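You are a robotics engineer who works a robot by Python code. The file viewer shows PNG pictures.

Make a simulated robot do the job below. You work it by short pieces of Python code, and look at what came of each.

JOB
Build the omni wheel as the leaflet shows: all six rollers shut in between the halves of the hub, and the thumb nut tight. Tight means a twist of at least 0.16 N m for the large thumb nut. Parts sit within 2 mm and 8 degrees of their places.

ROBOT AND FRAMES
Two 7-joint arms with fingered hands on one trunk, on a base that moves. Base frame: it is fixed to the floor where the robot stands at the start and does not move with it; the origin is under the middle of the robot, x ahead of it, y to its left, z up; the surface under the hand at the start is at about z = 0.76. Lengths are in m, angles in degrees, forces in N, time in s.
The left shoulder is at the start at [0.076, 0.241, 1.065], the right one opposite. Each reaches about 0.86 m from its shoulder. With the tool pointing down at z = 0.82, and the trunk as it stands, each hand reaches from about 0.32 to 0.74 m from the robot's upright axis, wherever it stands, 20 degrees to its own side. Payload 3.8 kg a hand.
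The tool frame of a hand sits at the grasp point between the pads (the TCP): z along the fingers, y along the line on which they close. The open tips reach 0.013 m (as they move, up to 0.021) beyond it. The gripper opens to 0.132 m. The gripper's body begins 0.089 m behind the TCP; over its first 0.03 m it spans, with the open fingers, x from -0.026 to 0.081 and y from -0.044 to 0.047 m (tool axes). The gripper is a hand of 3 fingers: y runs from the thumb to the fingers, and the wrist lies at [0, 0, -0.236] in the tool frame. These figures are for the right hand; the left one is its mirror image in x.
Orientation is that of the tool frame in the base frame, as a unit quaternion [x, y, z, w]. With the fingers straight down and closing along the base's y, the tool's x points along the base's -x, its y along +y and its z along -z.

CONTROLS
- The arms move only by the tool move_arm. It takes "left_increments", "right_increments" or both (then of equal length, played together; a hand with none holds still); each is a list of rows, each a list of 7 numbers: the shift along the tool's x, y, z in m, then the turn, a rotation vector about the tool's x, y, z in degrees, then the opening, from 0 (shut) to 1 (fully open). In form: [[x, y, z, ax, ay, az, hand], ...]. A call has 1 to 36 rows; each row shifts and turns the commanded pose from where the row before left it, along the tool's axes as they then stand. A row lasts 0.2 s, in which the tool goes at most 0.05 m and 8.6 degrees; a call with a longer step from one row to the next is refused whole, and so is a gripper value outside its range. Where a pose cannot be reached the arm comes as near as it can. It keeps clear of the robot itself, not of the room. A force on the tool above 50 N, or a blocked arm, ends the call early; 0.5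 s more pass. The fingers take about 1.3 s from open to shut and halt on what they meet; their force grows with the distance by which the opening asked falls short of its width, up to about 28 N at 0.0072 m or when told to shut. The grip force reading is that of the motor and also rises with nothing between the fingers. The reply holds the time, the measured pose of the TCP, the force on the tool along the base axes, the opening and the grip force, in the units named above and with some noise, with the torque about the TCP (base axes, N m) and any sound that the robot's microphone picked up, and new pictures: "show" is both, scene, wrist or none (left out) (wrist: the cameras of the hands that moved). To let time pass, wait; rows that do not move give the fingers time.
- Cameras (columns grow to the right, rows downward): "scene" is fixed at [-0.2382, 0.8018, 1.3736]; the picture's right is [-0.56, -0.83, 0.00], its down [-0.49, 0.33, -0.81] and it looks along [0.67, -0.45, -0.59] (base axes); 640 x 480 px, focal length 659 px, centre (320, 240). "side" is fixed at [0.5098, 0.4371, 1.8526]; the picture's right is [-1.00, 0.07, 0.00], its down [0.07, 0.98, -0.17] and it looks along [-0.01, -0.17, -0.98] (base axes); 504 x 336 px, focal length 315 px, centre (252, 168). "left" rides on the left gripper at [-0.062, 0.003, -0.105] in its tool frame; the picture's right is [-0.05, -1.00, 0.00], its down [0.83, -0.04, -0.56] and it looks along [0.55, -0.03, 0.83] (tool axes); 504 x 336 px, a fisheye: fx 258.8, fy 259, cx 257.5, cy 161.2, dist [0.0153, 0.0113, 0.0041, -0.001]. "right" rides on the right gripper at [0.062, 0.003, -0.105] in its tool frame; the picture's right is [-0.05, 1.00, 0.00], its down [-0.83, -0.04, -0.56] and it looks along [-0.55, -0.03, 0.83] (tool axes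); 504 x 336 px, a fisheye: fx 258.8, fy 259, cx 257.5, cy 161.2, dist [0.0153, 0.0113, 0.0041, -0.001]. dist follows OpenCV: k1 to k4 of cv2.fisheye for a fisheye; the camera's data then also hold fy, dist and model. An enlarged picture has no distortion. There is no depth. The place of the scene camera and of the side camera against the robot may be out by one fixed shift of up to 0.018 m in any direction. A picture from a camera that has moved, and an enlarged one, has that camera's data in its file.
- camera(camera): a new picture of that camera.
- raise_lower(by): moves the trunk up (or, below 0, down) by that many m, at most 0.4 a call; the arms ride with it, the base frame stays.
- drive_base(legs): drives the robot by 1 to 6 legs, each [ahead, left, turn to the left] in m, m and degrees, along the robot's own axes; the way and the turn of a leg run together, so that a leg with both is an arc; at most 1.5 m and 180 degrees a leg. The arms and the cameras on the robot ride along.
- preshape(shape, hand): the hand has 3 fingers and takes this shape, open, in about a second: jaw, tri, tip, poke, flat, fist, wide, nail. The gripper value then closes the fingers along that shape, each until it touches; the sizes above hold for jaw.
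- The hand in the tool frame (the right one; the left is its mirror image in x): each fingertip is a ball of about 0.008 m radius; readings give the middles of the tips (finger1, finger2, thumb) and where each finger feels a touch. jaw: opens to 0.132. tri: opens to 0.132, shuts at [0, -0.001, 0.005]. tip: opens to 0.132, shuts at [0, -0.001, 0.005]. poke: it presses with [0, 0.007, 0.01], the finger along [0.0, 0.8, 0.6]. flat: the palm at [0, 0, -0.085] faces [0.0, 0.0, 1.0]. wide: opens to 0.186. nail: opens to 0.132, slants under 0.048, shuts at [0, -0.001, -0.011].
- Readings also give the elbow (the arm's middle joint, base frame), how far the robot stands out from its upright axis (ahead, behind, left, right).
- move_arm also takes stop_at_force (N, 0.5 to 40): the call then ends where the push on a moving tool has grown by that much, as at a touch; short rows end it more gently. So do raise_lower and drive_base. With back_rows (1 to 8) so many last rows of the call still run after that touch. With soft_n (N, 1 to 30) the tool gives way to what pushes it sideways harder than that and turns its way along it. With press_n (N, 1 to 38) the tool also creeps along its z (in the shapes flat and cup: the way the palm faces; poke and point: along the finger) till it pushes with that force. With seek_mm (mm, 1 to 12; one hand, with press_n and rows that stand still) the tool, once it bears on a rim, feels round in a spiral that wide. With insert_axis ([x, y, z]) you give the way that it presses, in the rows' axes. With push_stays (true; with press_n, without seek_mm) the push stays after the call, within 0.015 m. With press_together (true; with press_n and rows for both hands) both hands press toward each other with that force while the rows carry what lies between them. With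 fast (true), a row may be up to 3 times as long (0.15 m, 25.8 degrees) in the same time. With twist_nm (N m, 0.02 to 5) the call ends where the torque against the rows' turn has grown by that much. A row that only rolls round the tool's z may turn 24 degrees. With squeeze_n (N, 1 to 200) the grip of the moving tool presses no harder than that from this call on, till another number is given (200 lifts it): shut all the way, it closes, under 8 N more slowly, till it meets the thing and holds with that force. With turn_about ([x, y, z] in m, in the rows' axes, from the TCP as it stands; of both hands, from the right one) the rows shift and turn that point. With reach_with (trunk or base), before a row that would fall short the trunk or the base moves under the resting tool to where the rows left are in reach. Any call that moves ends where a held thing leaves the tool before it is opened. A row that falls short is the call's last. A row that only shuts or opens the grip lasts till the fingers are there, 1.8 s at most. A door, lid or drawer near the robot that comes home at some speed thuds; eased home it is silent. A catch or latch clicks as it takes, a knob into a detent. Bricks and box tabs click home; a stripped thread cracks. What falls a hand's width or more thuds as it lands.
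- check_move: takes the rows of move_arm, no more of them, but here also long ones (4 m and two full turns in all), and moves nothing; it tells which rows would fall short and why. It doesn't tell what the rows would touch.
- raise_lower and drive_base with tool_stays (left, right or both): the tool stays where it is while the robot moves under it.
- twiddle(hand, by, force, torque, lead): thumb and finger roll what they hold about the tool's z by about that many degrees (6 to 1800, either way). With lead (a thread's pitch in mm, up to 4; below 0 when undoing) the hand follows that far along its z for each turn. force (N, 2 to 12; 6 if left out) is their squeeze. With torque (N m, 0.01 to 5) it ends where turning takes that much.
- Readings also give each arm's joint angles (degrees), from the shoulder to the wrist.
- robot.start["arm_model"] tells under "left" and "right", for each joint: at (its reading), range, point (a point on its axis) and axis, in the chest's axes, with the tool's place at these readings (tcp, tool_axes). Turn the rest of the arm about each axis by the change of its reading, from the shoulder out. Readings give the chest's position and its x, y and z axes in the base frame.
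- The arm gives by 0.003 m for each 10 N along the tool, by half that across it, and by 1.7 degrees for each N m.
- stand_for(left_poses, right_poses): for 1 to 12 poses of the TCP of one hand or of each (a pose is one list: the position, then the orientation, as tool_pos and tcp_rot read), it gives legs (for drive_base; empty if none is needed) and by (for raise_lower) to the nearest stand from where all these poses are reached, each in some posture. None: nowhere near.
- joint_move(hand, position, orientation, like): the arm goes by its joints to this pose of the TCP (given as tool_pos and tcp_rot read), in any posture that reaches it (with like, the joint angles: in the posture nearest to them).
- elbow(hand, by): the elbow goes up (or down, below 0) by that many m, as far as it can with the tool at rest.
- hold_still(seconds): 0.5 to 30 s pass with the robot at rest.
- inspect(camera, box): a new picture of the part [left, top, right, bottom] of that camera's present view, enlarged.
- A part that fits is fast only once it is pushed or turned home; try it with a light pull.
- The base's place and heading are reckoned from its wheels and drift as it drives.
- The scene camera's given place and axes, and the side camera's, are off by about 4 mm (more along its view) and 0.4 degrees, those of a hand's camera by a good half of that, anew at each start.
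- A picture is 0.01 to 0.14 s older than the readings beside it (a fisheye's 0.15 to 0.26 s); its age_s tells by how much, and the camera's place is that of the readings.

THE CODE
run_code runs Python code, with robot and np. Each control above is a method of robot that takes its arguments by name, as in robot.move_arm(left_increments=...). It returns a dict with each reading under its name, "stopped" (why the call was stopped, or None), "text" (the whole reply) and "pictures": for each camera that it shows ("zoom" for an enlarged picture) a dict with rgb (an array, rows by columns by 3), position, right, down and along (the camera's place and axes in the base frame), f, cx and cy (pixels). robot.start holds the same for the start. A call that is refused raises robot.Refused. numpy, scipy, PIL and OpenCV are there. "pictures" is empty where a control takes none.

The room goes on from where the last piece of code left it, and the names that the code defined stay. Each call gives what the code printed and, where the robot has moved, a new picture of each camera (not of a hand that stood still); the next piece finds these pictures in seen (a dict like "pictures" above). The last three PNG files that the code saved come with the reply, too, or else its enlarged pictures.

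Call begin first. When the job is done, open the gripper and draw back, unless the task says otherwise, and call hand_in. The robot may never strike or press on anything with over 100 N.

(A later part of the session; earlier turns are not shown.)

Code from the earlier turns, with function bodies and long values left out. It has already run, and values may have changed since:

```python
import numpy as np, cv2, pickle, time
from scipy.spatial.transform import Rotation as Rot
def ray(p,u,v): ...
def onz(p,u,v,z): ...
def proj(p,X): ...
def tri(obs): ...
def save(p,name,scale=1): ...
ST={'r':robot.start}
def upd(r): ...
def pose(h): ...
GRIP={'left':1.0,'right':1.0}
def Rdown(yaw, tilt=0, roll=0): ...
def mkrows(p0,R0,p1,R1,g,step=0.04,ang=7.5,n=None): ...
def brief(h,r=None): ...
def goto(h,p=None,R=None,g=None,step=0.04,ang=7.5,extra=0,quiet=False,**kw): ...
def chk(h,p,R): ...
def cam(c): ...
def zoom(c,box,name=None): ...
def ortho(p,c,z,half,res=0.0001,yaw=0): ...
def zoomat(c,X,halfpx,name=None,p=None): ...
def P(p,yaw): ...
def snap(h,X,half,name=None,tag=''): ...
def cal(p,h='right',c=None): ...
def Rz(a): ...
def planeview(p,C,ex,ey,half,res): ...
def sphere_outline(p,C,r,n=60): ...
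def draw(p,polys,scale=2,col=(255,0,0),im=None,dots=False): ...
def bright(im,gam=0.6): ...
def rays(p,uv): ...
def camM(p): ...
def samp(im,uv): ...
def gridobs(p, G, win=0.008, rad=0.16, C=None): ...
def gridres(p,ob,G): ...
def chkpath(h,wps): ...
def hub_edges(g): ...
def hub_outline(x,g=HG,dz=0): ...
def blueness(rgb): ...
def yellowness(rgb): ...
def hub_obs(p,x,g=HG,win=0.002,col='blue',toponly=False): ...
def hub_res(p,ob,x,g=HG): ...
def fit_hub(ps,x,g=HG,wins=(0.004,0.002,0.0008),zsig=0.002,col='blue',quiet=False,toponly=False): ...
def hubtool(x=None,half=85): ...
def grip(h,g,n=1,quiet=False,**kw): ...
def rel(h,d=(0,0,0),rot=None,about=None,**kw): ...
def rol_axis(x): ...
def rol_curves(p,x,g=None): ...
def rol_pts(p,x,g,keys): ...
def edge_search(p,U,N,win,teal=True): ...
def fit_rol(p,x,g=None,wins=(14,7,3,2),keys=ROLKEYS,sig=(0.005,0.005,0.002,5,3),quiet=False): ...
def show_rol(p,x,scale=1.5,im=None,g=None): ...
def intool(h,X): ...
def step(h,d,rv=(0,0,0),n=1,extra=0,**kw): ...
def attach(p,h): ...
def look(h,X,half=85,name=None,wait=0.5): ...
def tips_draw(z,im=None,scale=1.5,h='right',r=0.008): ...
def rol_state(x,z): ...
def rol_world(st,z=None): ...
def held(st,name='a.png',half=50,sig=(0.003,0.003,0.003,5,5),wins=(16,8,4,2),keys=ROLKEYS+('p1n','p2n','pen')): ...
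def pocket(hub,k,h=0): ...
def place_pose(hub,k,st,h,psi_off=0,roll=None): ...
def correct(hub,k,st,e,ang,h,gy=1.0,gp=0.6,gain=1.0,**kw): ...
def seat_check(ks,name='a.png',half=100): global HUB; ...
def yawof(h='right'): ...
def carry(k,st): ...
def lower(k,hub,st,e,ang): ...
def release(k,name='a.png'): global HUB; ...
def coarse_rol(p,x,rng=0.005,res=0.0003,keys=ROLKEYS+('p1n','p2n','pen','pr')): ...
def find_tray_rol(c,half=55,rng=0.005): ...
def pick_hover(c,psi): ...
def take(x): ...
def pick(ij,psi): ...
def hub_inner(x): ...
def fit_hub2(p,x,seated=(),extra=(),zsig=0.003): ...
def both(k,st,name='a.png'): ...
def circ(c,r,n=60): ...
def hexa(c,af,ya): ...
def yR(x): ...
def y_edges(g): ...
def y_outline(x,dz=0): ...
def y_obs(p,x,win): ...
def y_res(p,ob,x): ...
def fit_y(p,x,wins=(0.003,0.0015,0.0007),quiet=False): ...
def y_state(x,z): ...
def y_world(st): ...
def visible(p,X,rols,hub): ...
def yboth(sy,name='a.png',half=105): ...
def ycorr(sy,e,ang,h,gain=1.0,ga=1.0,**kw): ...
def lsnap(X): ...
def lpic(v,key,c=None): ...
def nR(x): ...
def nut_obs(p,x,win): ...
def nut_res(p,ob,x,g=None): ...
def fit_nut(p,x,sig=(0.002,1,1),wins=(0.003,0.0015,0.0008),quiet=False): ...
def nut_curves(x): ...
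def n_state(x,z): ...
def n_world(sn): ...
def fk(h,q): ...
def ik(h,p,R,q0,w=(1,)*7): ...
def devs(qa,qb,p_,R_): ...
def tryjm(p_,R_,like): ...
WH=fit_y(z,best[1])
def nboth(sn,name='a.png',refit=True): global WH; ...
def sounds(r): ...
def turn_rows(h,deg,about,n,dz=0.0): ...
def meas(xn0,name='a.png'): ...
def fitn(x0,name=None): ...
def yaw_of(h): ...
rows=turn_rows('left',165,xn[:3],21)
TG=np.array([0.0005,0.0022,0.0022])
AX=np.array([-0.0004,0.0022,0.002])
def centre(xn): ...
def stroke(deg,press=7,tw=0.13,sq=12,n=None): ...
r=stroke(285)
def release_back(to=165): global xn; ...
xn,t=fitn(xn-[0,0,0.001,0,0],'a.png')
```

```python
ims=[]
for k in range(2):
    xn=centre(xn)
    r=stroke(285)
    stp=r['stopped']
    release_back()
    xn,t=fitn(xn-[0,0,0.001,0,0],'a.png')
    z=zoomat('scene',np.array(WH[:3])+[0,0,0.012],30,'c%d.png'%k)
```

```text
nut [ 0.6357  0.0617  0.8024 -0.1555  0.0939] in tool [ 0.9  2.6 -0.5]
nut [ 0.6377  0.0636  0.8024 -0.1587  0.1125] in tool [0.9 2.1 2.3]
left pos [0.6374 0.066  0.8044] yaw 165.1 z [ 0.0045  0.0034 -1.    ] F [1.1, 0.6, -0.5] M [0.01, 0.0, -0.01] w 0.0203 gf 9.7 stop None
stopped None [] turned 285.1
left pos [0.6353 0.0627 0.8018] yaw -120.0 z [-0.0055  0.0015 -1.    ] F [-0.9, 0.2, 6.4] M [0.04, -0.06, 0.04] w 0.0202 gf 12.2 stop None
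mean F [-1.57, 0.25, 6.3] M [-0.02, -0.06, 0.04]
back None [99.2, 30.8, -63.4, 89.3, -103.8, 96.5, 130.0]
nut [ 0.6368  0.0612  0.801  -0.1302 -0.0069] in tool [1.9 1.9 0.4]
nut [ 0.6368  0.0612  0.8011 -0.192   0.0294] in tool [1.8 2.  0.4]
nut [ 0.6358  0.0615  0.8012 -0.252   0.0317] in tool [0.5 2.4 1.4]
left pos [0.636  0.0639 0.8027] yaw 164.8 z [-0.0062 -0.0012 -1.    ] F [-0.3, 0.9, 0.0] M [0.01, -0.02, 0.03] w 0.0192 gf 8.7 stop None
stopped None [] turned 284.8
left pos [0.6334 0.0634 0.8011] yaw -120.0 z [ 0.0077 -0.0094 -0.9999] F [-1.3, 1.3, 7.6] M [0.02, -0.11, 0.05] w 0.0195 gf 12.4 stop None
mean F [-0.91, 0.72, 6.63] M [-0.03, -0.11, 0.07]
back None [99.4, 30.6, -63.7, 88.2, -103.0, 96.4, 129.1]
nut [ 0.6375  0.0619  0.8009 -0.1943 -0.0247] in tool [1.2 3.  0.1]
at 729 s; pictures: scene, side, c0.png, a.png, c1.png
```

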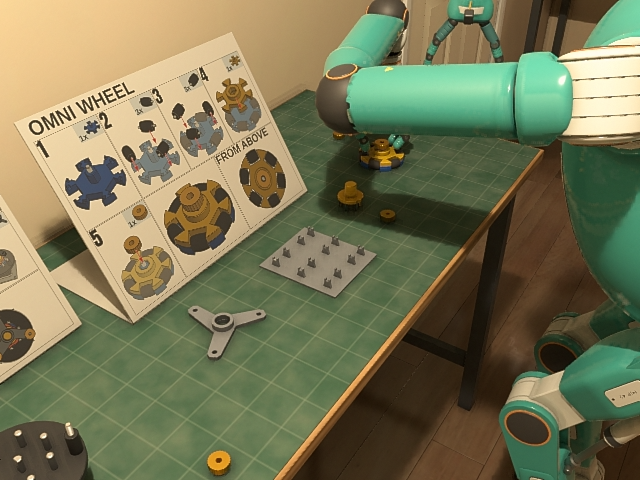

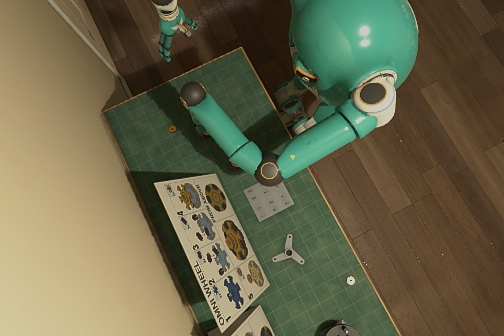

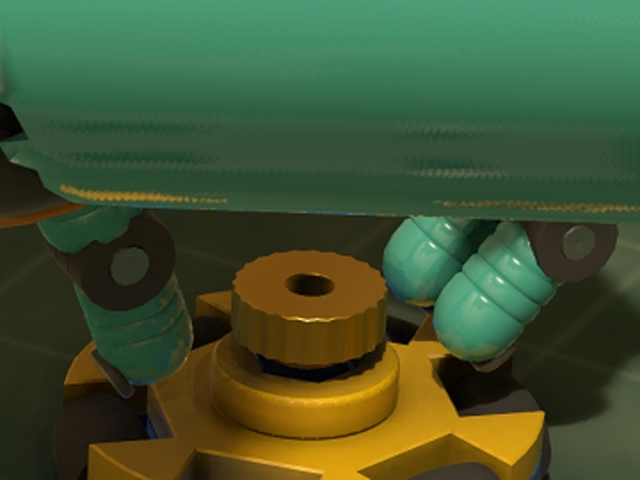

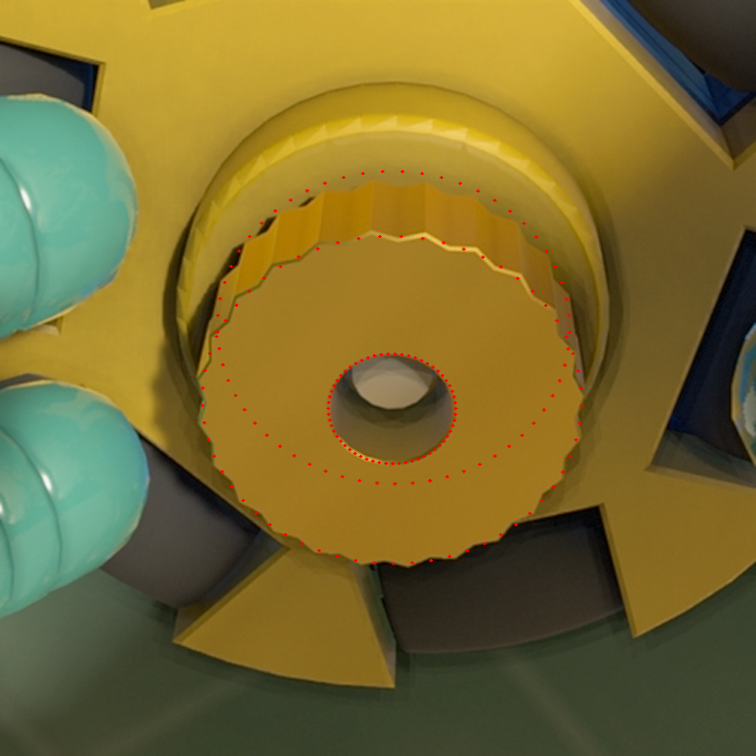

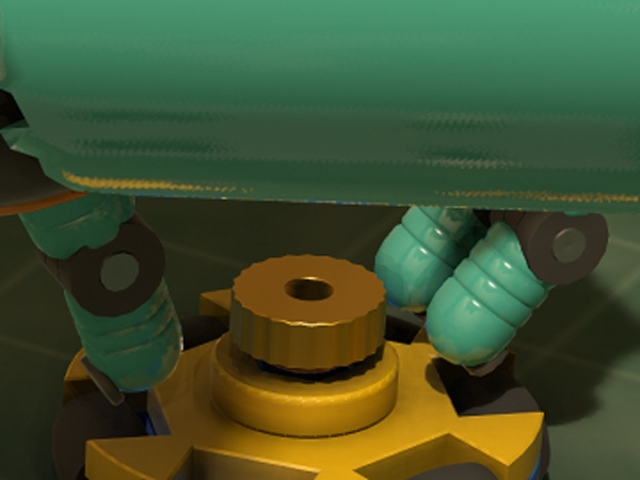

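```python
TG[2]=0.0028
xn=centre(xn)
r=stroke(285,press=10,tw=0.12,sq=16)
zoomat('scene',np.array(WH[:3])+[0,0,0.012],30,'b.png')
release_back()
xn,t=fitn(xn-[0,0,0.001,0,0],'a.png')
z=zoomat('scene',np.array(WH[:3])+[0,0,0.012],30,'c.png')
```

```text
nut [ 0.6375  0.0619  0.8008 -0.2263 -0.0183] in tool [1.2 3.  0.2]
nut [ 0.6382  0.0612  0.8011 -0.1467  0.0254] in tool [-0.1  1.7  2.7]
left pos [0.6387 0.0629 0.8033] yaw 164.9 z [ 0.0012 -0.0062 -1.    ] F [0.5, 0.4, -0.5] M [0.02, 0.02, 0.01] w 0.0191 gf 16.2 stop None
stopped stopped in row 5 (left hand): the torque grew by the amount asked; the commanded pose is now the measured one ['stopped in row 5 (left hand): the torque grew by the amount asked; the commanded pose is now the measured one'] turned 30.5
left pos [0.6392 0.0619 0.8021] yaw 134.5 z [ 0.0021 -0.0052 -1.    ] F [1.7, 0.0, 0.7] M [0.0, 0.0, 0.01] w 0.02 gf 16.4 stop stopped in row 5 (left hand): the torque grew by the amount asked; the commanded pose is now the measured one
mean F [0.74, -0.37, 1.47] M [-0.03, 0.02, -0.01]
back None [99.6, 30.6, -63.6, 88.4, -103.4, 96.0, 129.5]
nut [ 0.6368  0.0608  0.8002 -0.2262  0.0823] in tool [-1.4  2.5  2.1]
at 740 s; pictures: scene, side, b.png, a.png, c.png
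```

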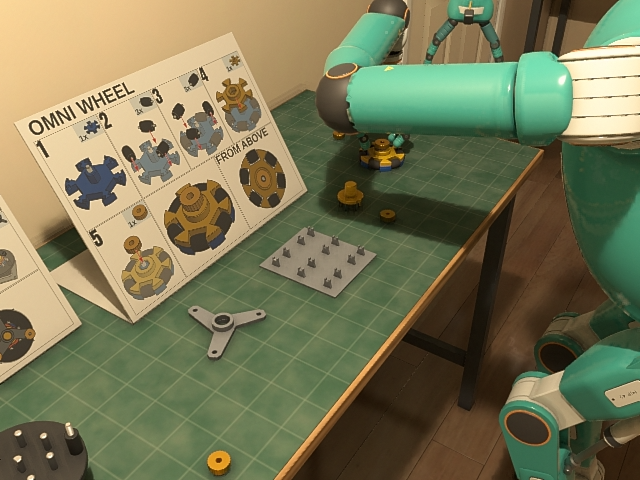

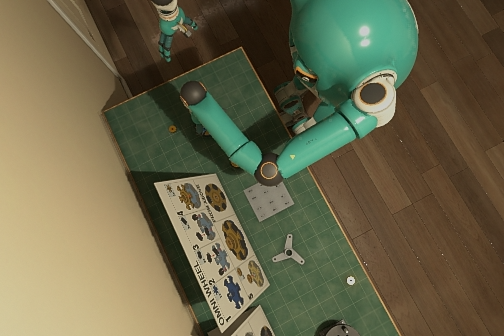

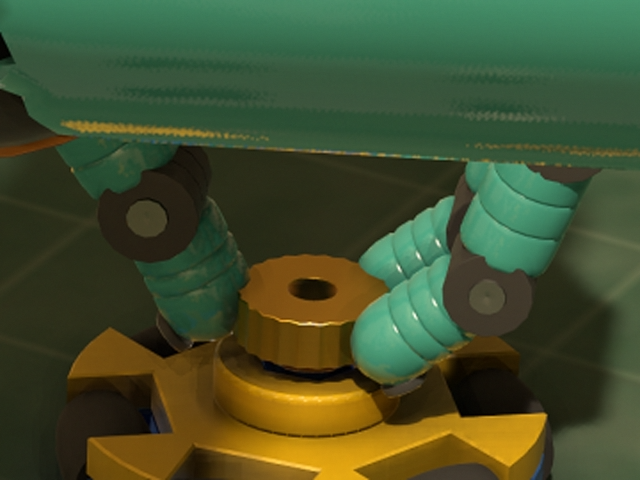

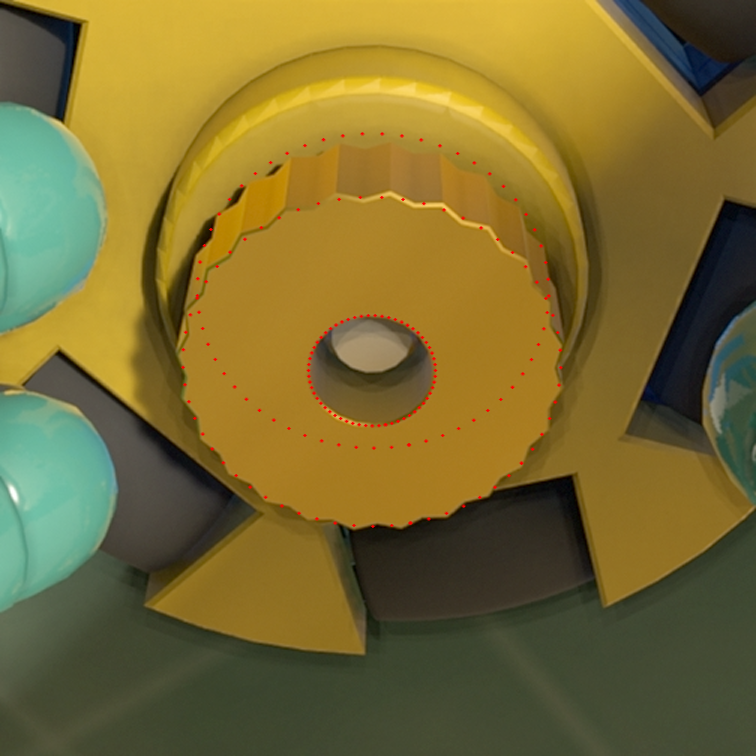

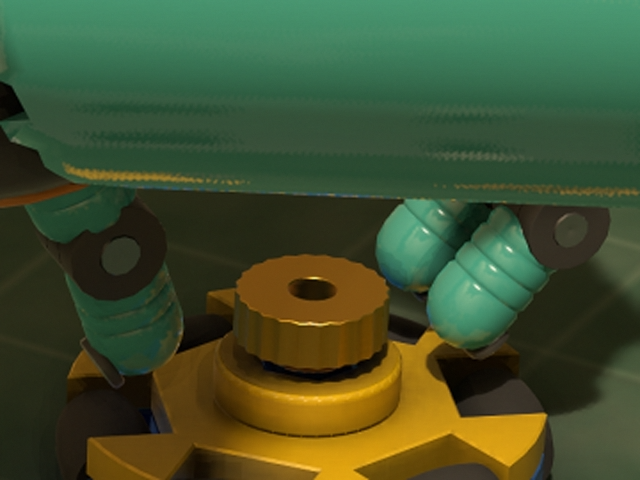

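```python
print(pose('right')[0], ST['r']['right_joint angles'])
print([ (j.get('range')) for j in robot.start['arm_model']['right']['joints']] if 'joints' in robot.start['arm_model']['right'] else robot.start['arm_model']['right'].keys())
def Rz_x(z,x):
    z=np.array(z,float); z/=np.linalg.norm(z); x=np.array(x,float); x=x-z*(x@z); x/=np.linalg.norm(x)
    return Rot.from_matrix(np.c_[x,np.cross(z,x),z])
def hv(a): return np.array([np.cos(np.radians(a)),np.sin(np.radians(a)),0])
NUT=np.array([0.637,0.0612,0.79])
camR=np.array([0.062,0.003,-0.105])
for hd in (60,80,100):
  for tilt,xdir in ((55,'down'),(75,'side+'),(75,'side-')):
    z=np.sin(np.radians(tilt))*hv(hd)+[0,0,-np.cos(np.radians(tilt))]
    x={'down':[0,0,-1],'side+':hv(hd+90),'side-':hv(hd-90)}[xdir]
    R=Rz_x(z,x)
    p=NUT-hv(hd)*0.085; p[2]=0.815 if xdir=='down' else 0.80
    print(hd,tilt,xdir,'cam',np.round(p+R.apply(camR),3)); 
    print('   ',chk('right',p,R))
```

```text
[ 0.6999 -0.2012  0.8793] [96.2, 87.2, -63.6, 117.0, 97.2, -87.9, 30.5]
dict_keys(['at', 'range', 'point', 'axis', 'slides', 'tcp', 'tool_axes'])
60 55 down cam [ 0.531 -0.116  0.824]
    right hand would fall short: row 8, 9, 10, 11, 12 (row 8: joint 4, 6 at its end (1 is at the shoulder); short by 0.011 m and 5.0 degrees; the last pose is in reach with the trunk moved by 0.05 m; with reach_with the robot looks for a place from which the rows are in reach)
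right fingertips at the last pose, as now bent (base frame): [[0.53, 0.023, 0.803], [0.537, 0.035, 0.822], [0.662, -0.046, 0.813]]
60 75 side+ cam [ 0.49  -0.069  0.83 ]
    right hand would fall short: row 5, 6, 7, 8 (row 5: joint 4 at its end (1 is at the shoulder); short by 0.004 m and 1.0 degrees; another posture of the arm reaches the last pose; with reach_with the robot looks for a place from which the rows are in reach)
right fingertips at the last pose, as now bent (base frame): [[0.597, 0.015, 0.871], [0.618, 0.003, 0.871], [0.588, -0.025, 0.727]]
60 75 side- cam [ 0.597 -0.132  0.824]
    every row is in reach
right fingertips at the last pose, as now bent (base frame): [[0.599, -0.03, 0.728], [0.578, -0.018, 0.728], [0.607, 0.009, 0.872]]
80 55 down cam [ 0.598 -0.142  0.824]
    every row is in reach
right fingertips at the last pose, as now bent (base frame): [[0.55, -0.011, 0.803], [0.552, 0.002, 0.823], [0.698, -0.032, 0.814]]
80 75 side+ cam [ 0.544 -0.111  0.83 ]
    every row is in reach
right fingertips at the last pose, as now bent (base frame): [[0.615, 0.004, 0.871], [0.639, 0.0, 0.871], [0.621, -0.037, 0.727]]
80 75 side- cam [ 0.666 -0.134  0.824]
    every row is in reach
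right fingertips at the last pose, as now bent (base frame): [[0.633, -0.038, 0.728], [0.609, -0.033, 0.728], [0.627, 0.001, 0.872]]
100 55 down cam [ 0.67  -0.143  0.824]
    every row is in reach
right fingertips at the last pose, as now bent (base frame): [[0.581, -0.037, 0.803], [0.578, -0.023, 0.823], [0.726, -0.006, 0.814]]
100 75 side+ cam [ 0.608 -0.132  0.83 ]
    every row is in reach
right fingertips at the last pose, as now bent (base frame): [[0.637, 0.0, 0.871], [0.66, 0.004, 0.871], [0.655, -0.037, 0.727]]
100 75 side- cam [ 0.731 -0.112  0.824]
    every row is in reach
right fingertips at the last pose, as now bent (base frame): [[0.667, -0.034, 0.728], [0.644, -0.038, 0.728], [0.649, 0.001, 0.872]]
at 740 s; pictures: scene, side
```

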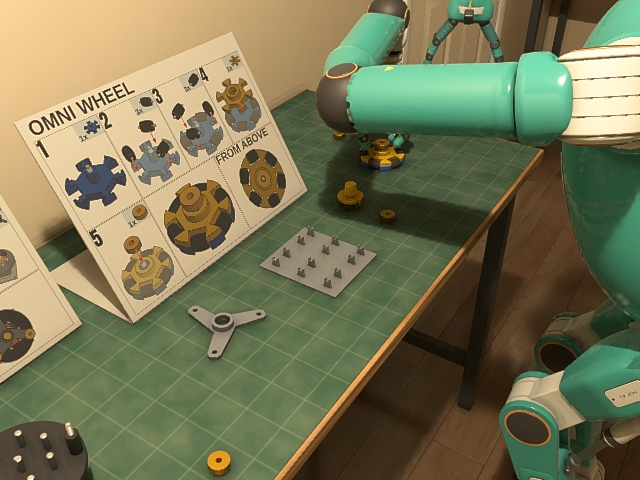

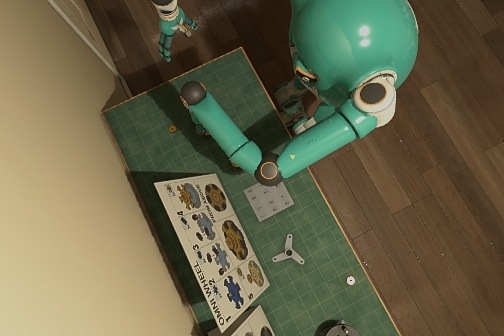

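```python
p,R=pose('left'); c=p+R.apply(AX)
r=upd(robot.move_arm(left_increments=turn_rows('left',-55,c,7),stop_at_force=8)); brief('left')
hd=100; tilt=55
z=np.sin(np.radians(tilt))*hv(hd)+[0,0,-np.cos(np.radians(tilt))]
RV=Rz_x(z,[0,0,-1]); PV=NUT-hv(hd)*0.085; PV[2]=0.815
goto('right',np.array([0.69,-0.17,0.90]),Rdown(30))
goto('right',np.array([0.68,-0.13,0.90]),Rdown(100))
goto('right',np.array([0.67,-0.09,0.88]),RV)
print(ST['r']['right_joint angles'],ST['r']['right_elbow']); brief('left')
```

```text
left pos [0.639  0.0619 0.8022] yaw 109.8 z [-0.0016  0.0012 -1.    ] F [0.7, 0.3, 0.6] M [-0.02, 0.01, -0.02] w 0.0438 gf 0.0 stop None
right pos [ 0.69   -0.1685  0.8999] yaw 29.9 z [-0.001   0.0039 -1.    ] F [0.0, 0.5, 1.1] M [0.02, 0.01, -0.02] w 0.1316 gf 0.1 stop None
right pos [ 0.6799 -0.1294  0.9012] yaw 100.1 z [ 0.0018 -0.0041 -1.    ] F [0.6, -0.2, 0.6] M [-0.02, -0.03, 0.0] w 0.1316 gf 0.0 stop None
right pos [ 0.6712 -0.0914  0.8801] yaw 100.2 z [-0.1428  0.806  -0.5745] F [0.3, -0.4, 0.6] M [-0.02, 0.0, 0.0] w 0.1316 gf 0.0 stop None
[61.1, 92.5, -42.6, 117.5, 134.1, -39.5, -150.9] [0.555, -0.5356, 1.0739]
left pos [0.639  0.0621 0.8025] yaw 110.0 z [-0.0016  0.0011 -1.    ] F [0.5, 0.1, 0.0] M [0.01, 0.01, -0.01] w 0.0438 gf 0.1 stop None
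at 748 s; pictures: scene, right, left, side
```

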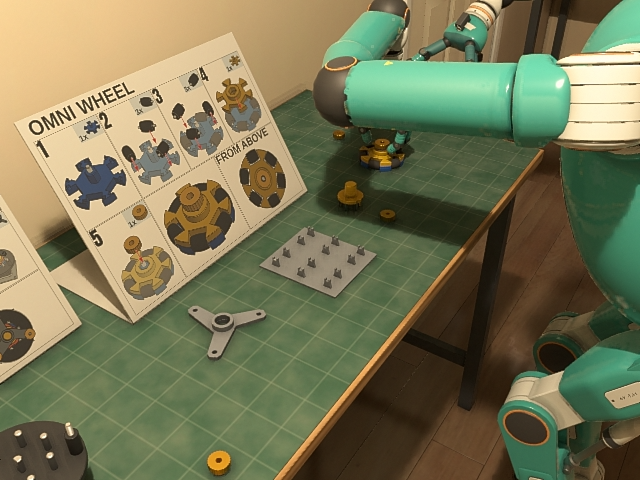

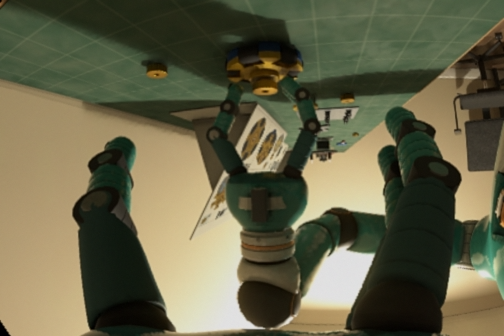

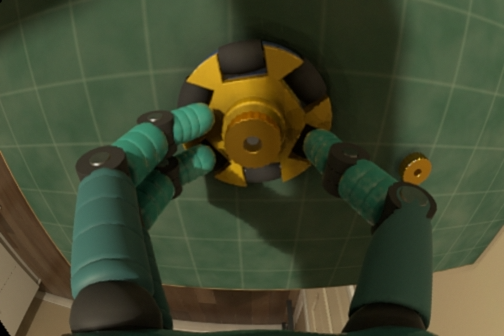

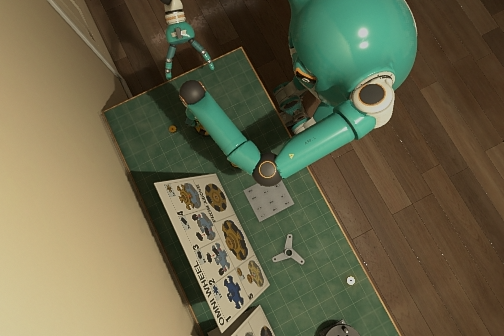

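```python
goto('right',np.array([0.66,-0.06,0.85]),RV)
goto('right',np.r_[PV[:2],0.807],RV,step=0.01,stop_at_force=4)
def sideview(name='a.png',half=45):
    pic=look('right',NUT,half)
    save(bright(pic['rgb'][::-1,::-1].copy(),0.65),name,2); return pic
pic=sideview(half=65); print(pic['position'],pic['f'])
```

```text
right pos [ 0.6571 -0.0587  0.8493] yaw 100.1 z [-0.1452  0.8065 -0.5731] F [0.2, 0.5, 0.0] M [0.01, 0.03, 0.02] w 0.1316 gf 0.1 stop None
right pos [ 0.6542 -0.0245  0.8072] yaw 99.6 z [-0.1372  0.8096 -0.5707] F [0.0, -0.6, 0.7] M [0.01, 0.02, 0.01] w 0.1316 gf 0.0 stop None
[ 0.6707 -0.1477  0.815 ] 943.6
at 752 s; pictures: scene, right, side, a.png
```

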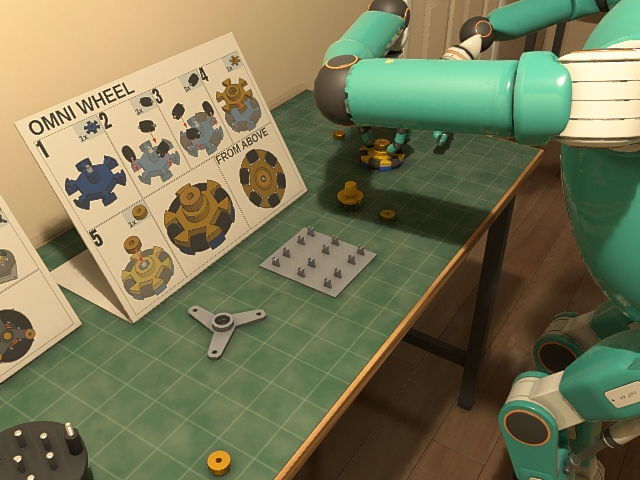

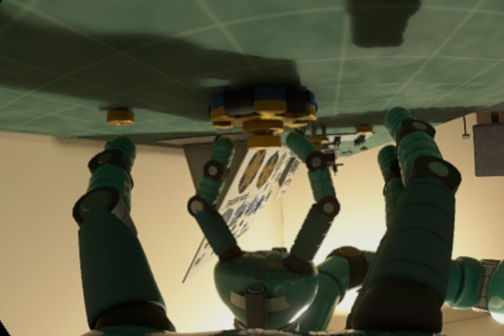

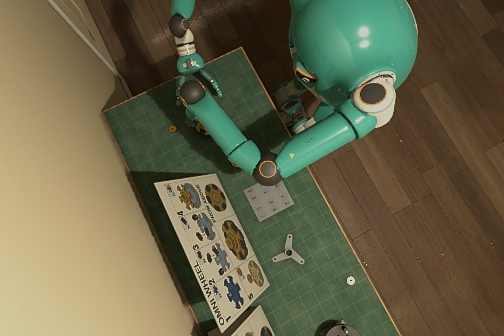

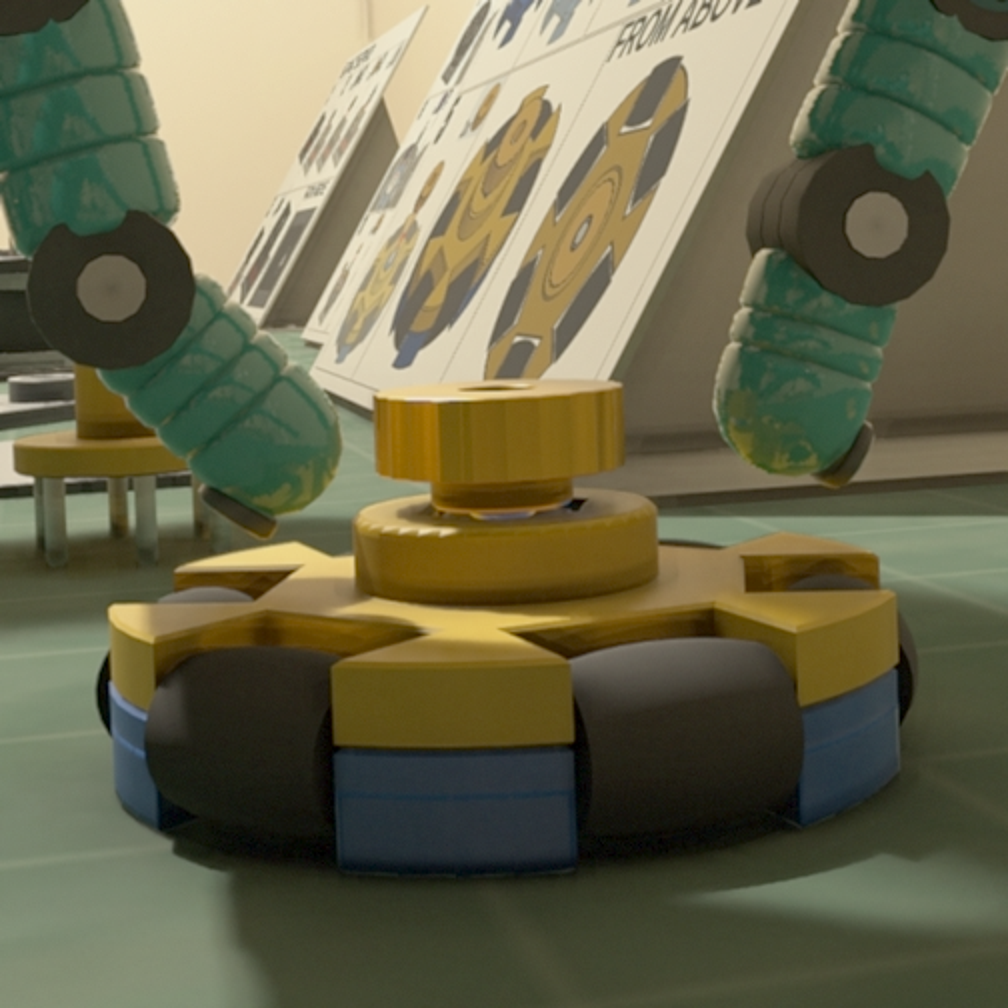

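```python
pic=sideview(half=24)
```

```text
at 753 s; pictures: scene, side, a.png
```

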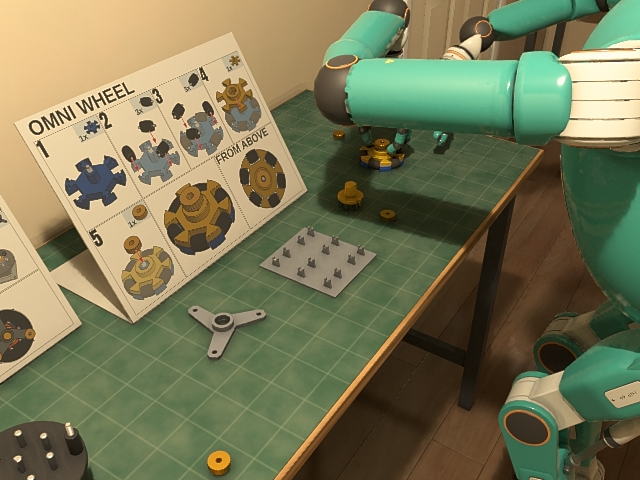

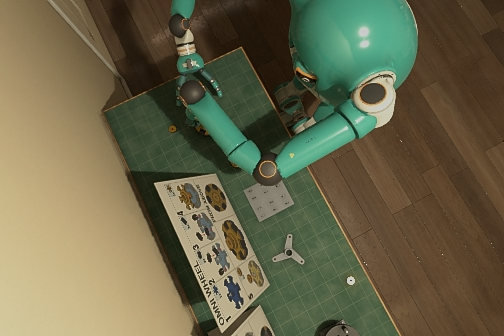

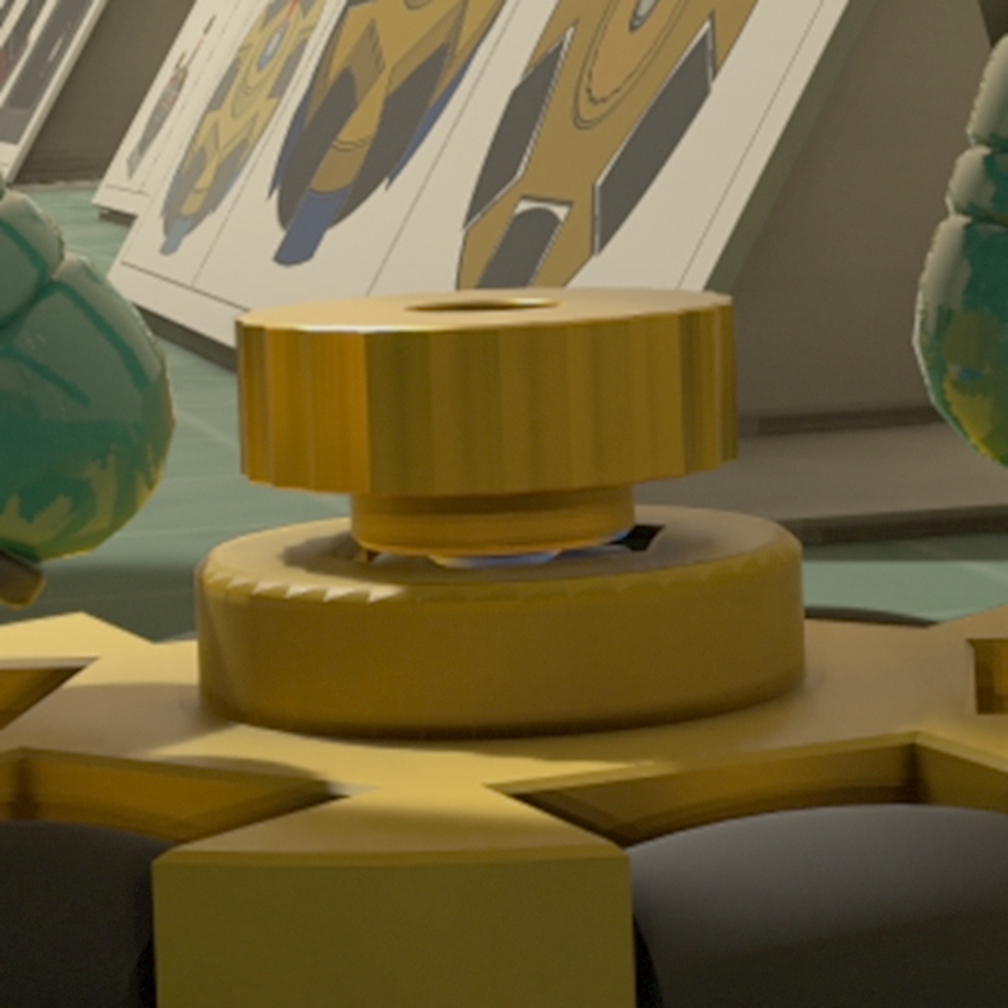

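```python
p,R=pose('left'); c=p+R.apply(AX)
r=upd(robot.move_arm(left_increments=turn_rows('left',55,c,7),stop_at_force=8))
xn=centre(xn)
r=upd(robot.move_arm(left_increments=[[0,0,0,0,0,0,0.0]],squeeze_n=16)); GRIP['left']=0.0
r=upd(robot.move_arm(left_increments=[[0,0,0,0,0,0,0.0]]*4,press_n=9))
def mom(n=6):
    M=[];F=[]
    for i in range(n):
        r=upd(robot.move_arm(left_increments=[[0,0,0,0,0,0,GRIP['left']]])); M.append(r['left_moment']); F.append(r['left_ft_force'])
    return np.round(np.mean(M,0),3),np.round(np.mean(F,0),1)
print('start',mom())
p,R=pose('left'); c=p+R.apply(AX)
pics=[]
for k in range(3):
    r=upd(robot.move_arm(left_increments=turn_rows('left',-18,c,4),press_n=9))
    print(k,r['stopped'],sounds(r),round(yaw_of('left'),1),r['left_moment'],mom())
    pic=look('right',NUT,45,wait=0); pics.append(bright(pic['rgb'][::-1,::-1].copy(),0.65))
    if abs(ST['r']['left_moment'][2])>0.2: break
save(np.hstack(pics),'a.png')
```

```text
nut [ 0.637   0.0606  0.7995 -0.207   0.1053] in tool [-0.6  2.2  2.6]
nut [ 0.6382  0.0607  0.8006 -0.185   0.0869] in tool [0.8 1.9 2.5]
start (array([-0.043,  0.035, -0.008]), array([-1. ,  1.2, 10. ]))
0 None [] -212.6 [-0.01, 0.06, 0.2] (array([-0.05 ,  0.037,  0.205]), array([-0.8,  0.4,  6.8]))
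at 764 s; pictures: scene, left, side, a.png
```

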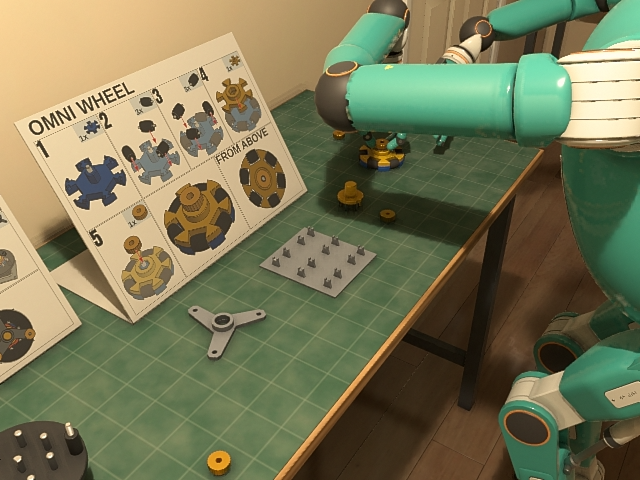

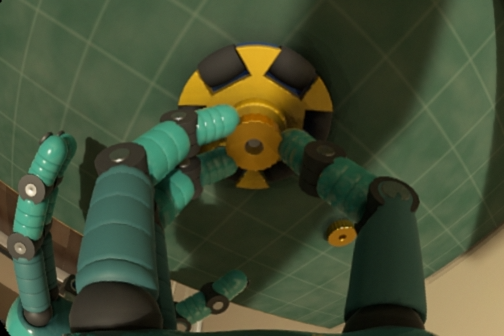

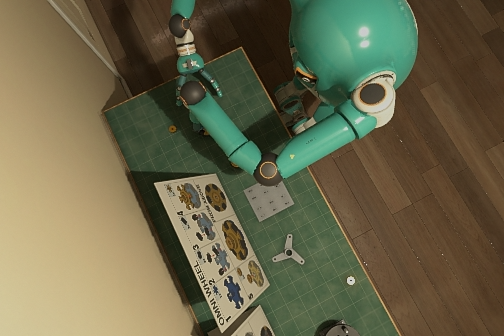

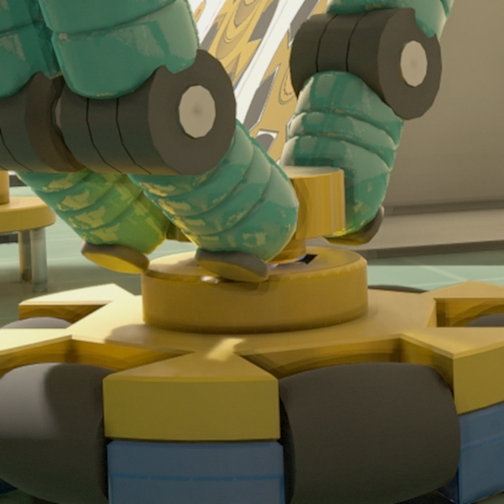

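```python
r=upd(robot.hold_still(seconds=0.5)); print(r['text'].split('right_tool')[0])
pic=sideview(half=32)
zoomat('scene',np.array(WH[:3])+[0,0,0.012],24,'c.png')
```

```text
time_s: 764.0
left_tool_pos: [0.6383, 0.0624, 0.8015]
left_tcp_rot: [0.96, -0.281, 0.0, -0.001]
left_ft_force: [-0.4, 0.3, 7.0]
left_mean force: [-0.48, 0.66, 6.79]
left_moment: [-0.08, 0.05, 0.21]
left_width: 0.0218
left_grip_force: 16.3
left_shape: tip
left_fingertips: [[-0.0122, 0.0182, 0.0051], [0.0127, 0.0174, 0.0033], [0.0, -0.0166, 0.0035]]
left_touch: [[-0.0085, 0.0142, 0.0067], [0.0086, 0.013, 0.0043], [0.0013, -0.0115, 0.0029]]
left_joint angles: [101.1, 30.9, -64.8, 88.2, -102.0, 95.6, 112.2]
left_elbow: [0.4426, 0.2859, 1.016]
at 765 s; pictures: scene, side, a.png, c.png
```

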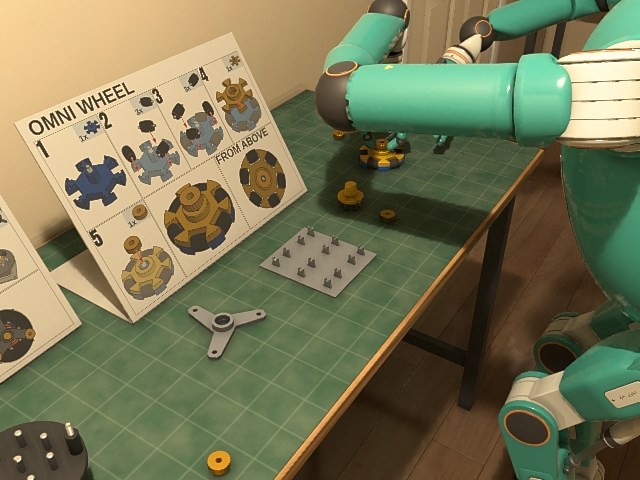

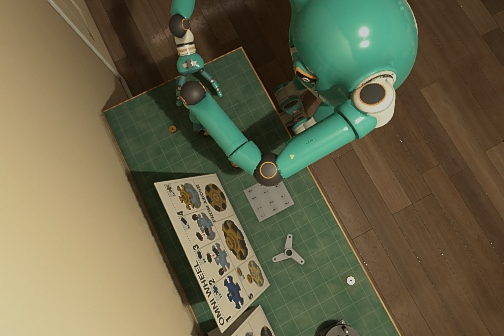

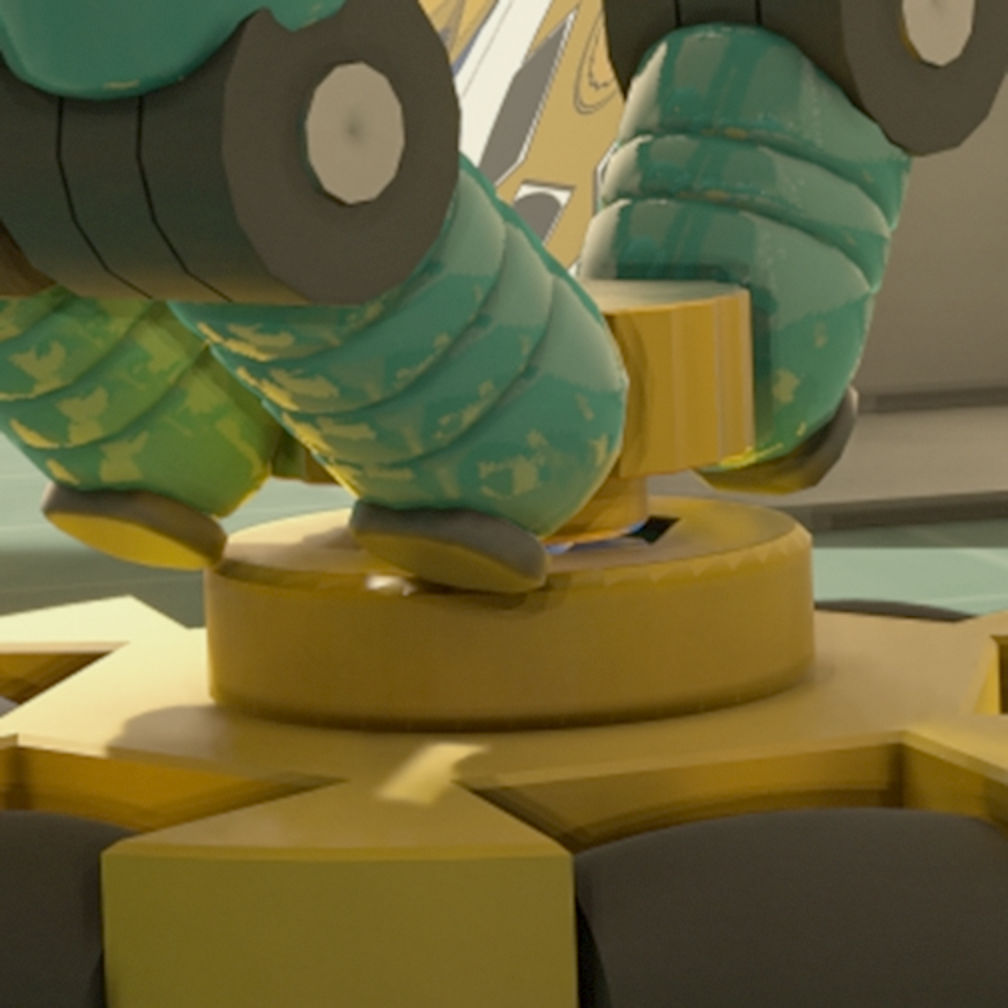

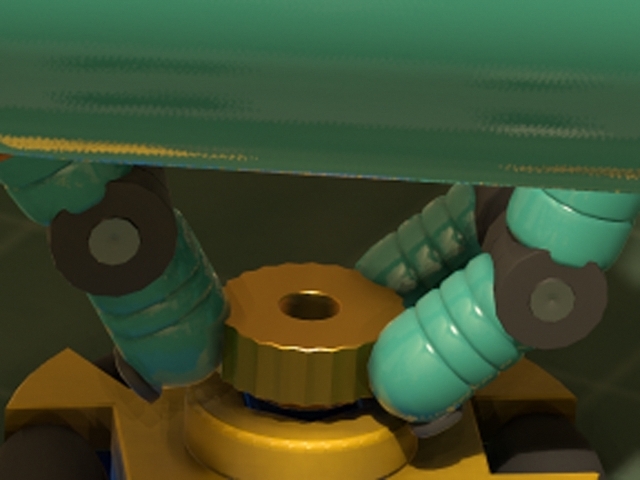

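```python
p,R=pose('left'); c=p+R.apply(AX)
r=upd(robot.move_arm(left_increments=turn_rows('left',3,c,1)))
r=upd(robot.hold_still(seconds=0.5))
release_back(to=140)
TG[2]=0.0056
xn=centre(xn)
pic=sideview('b.png',half=32)
r=upd(robot.move_arm(left_increments=[[0,0,0,0,0,0,0.0]],squeeze_n=16)); GRIP['left']=0.0
r=upd(robot.move_arm(left_increments=[[0,0,0,0,0,0,0.0]]*4,press_n=7))
print(r['text'].split('right_tool')[0])
pic=sideview('a.png',half=32)
```

```text
back None [101.2, 31.1, -65.2, 88.5, -101.8, 95.1, 105.5]
nut [ 0.6383  0.0588  0.8009 -0.477   0.034 ] in tool [ 1.   1.9 -0.1]
nut [ 0.6375  0.0597  0.7997 -0.4194 -0.1584] in tool [1.1 2.  5.1]
time_s: 773.5
left_tool_pos: [0.6389, 0.0629, 0.8033]
left_tcp_rot: [0.941, -0.339, 0.001, 0.0]
left_ft_force: [-1.5, 1.6, 6.0]
left_mean force: [-0.79, 0.49, 5.16]
left_moment: [0.03, 0.03, 0.0]
left_width: 0.0202
left_grip_force: 15.9
left_shape: tip
left_fingertips: [[-0.0121, 0.0165, 0.0055], [0.0113, 0.0177, 0.0047], [0.0003, -0.0179, 0.0032]]
left_touch: [[-0.0084, 0.013, 0.0051], [0.0084, 0.0128, 0.0044], [-0.0005, -0.0123, 0.0048]]
left_joint angles: [101.5, 31.2, -65.0, 88.5, -101.6, 95.4, 105.6]
left_elbow: [0.4439, 0.2892, 1.0187]
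at 774 s; pictures: scene, left, side, b.png, a.png
```

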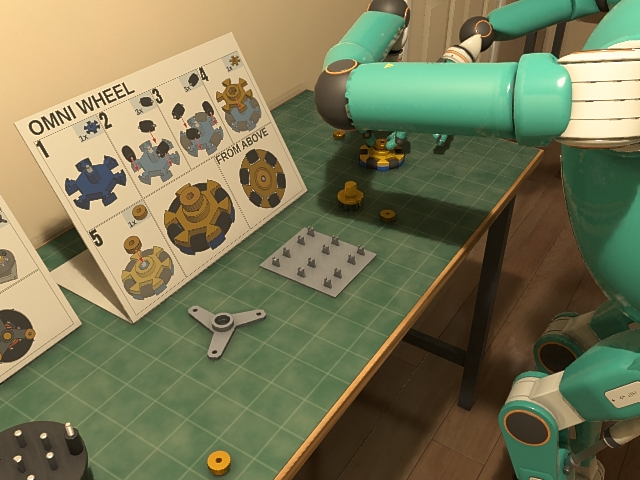

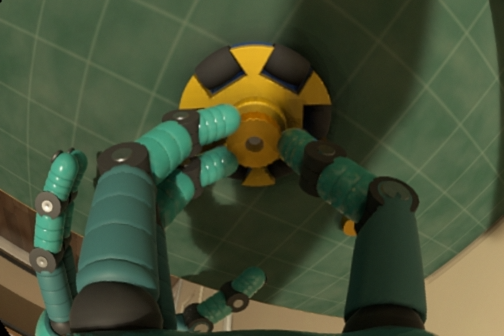

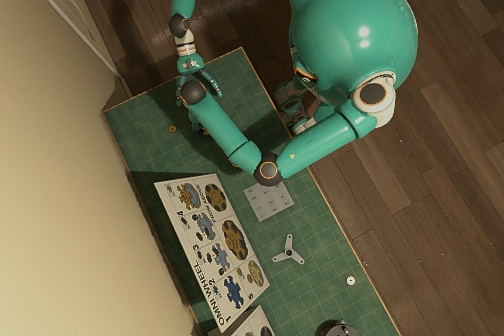

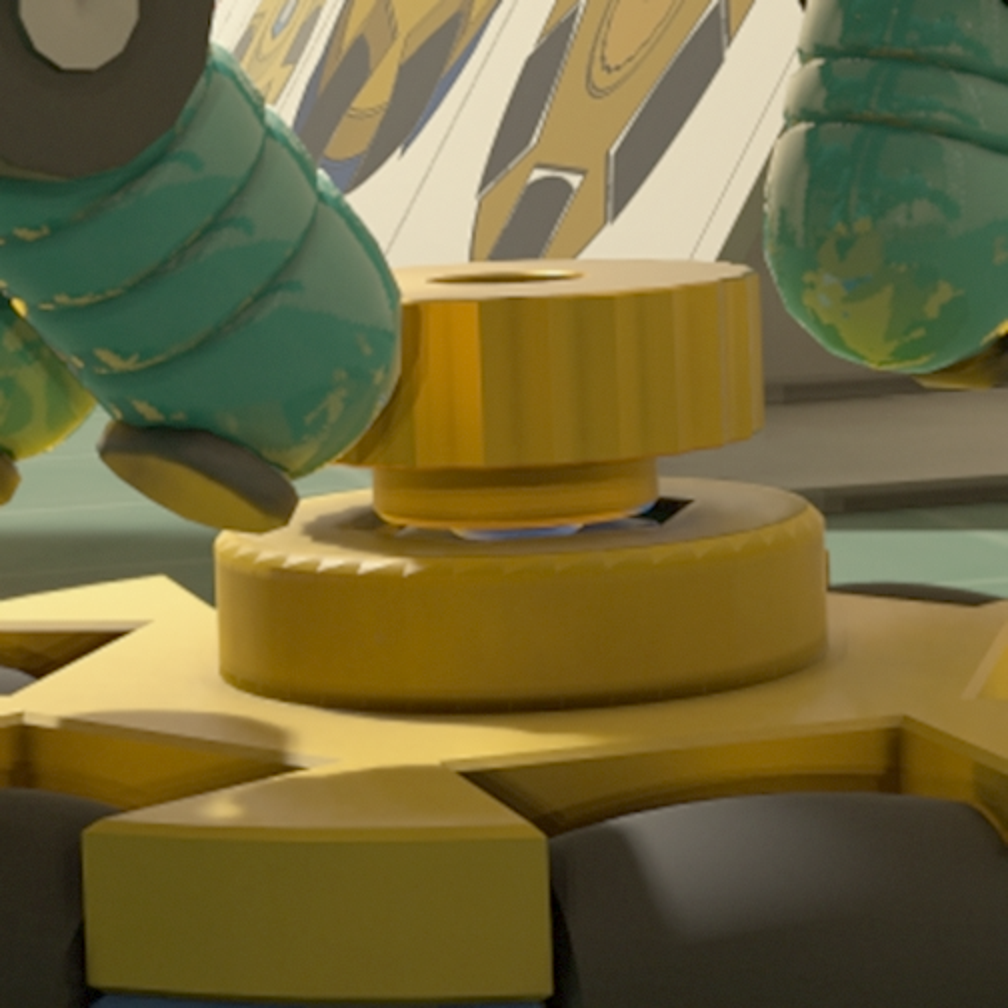

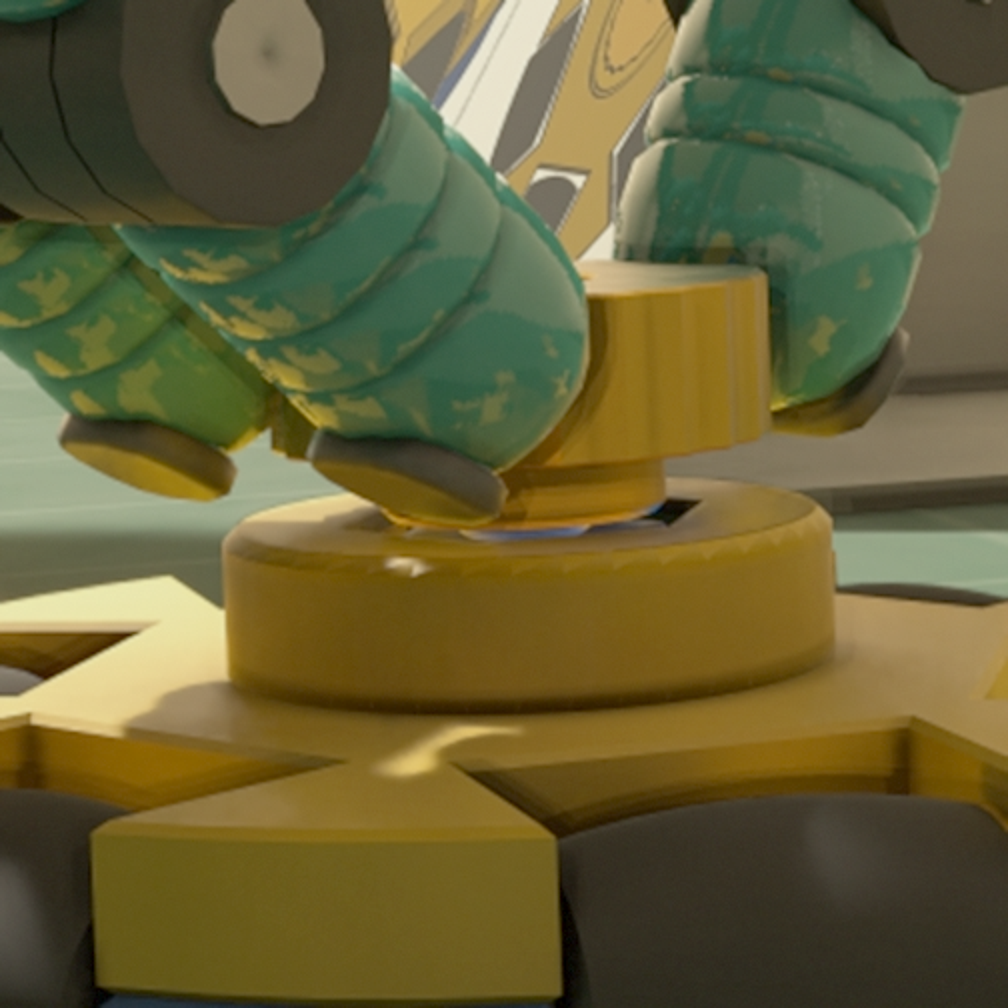

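```python
p,R=pose('left'); c=p+R.apply(AX); y0=yaw_of('left')
r=upd(robot.move_arm(left_increments=turn_rows('left',-210,c,35,dz=-0.0007),press_n=7,twist_nm=0.12))
print(r['stopped'],sounds(r),'turned',round((y0-yaw_of('left'))%360,1)); print(r['text'].split('right_tool')[0]); print(mom())
pic=sideview('a.png',half=32)
```

```text
stopped in row 3 (left hand): the torque grew by the amount asked; the commanded pose is now the measured one ['stopped in row 3 (left hand): the torque grew by the amount asked; the commanded pose is now the measured one'] turned 8.8
time_s: 775.1
left_tool_pos: [0.639, 0.0619, 0.8036]
left_tcp_rot: [0.912, -0.41, -0.001, 0.001]
left_ft_force: [0.4, -0.4, 0.7]
left_moment: [-0.02, 0.01, -0.04]
left_width: 0.0202
left_grip_force: 15.1
left_shape: tip
left_fingertips: [[-0.0121, 0.0165, 0.0055], [0.0119, 0.0172, 0.0035], [0.0003, -0.0179, 0.0032]]
left_touch: [[-0.009, 0.0126, 0.0052], [0.0076, 0.0113, 0.0037], [-0.0018, -0.0121, 0.0041]]
left_joint angles: [102.0, 31.1, -65.6, 88.2, -101.1, 95.1, 96.8]
left_elbow: [0.4438, 0.2891, 1.0196]

(array([-0.008,  0.043, -0.058]), array([0.1, 0.4, 1.4]))
at 777 s; pictures: scene, left, side, a.png
```

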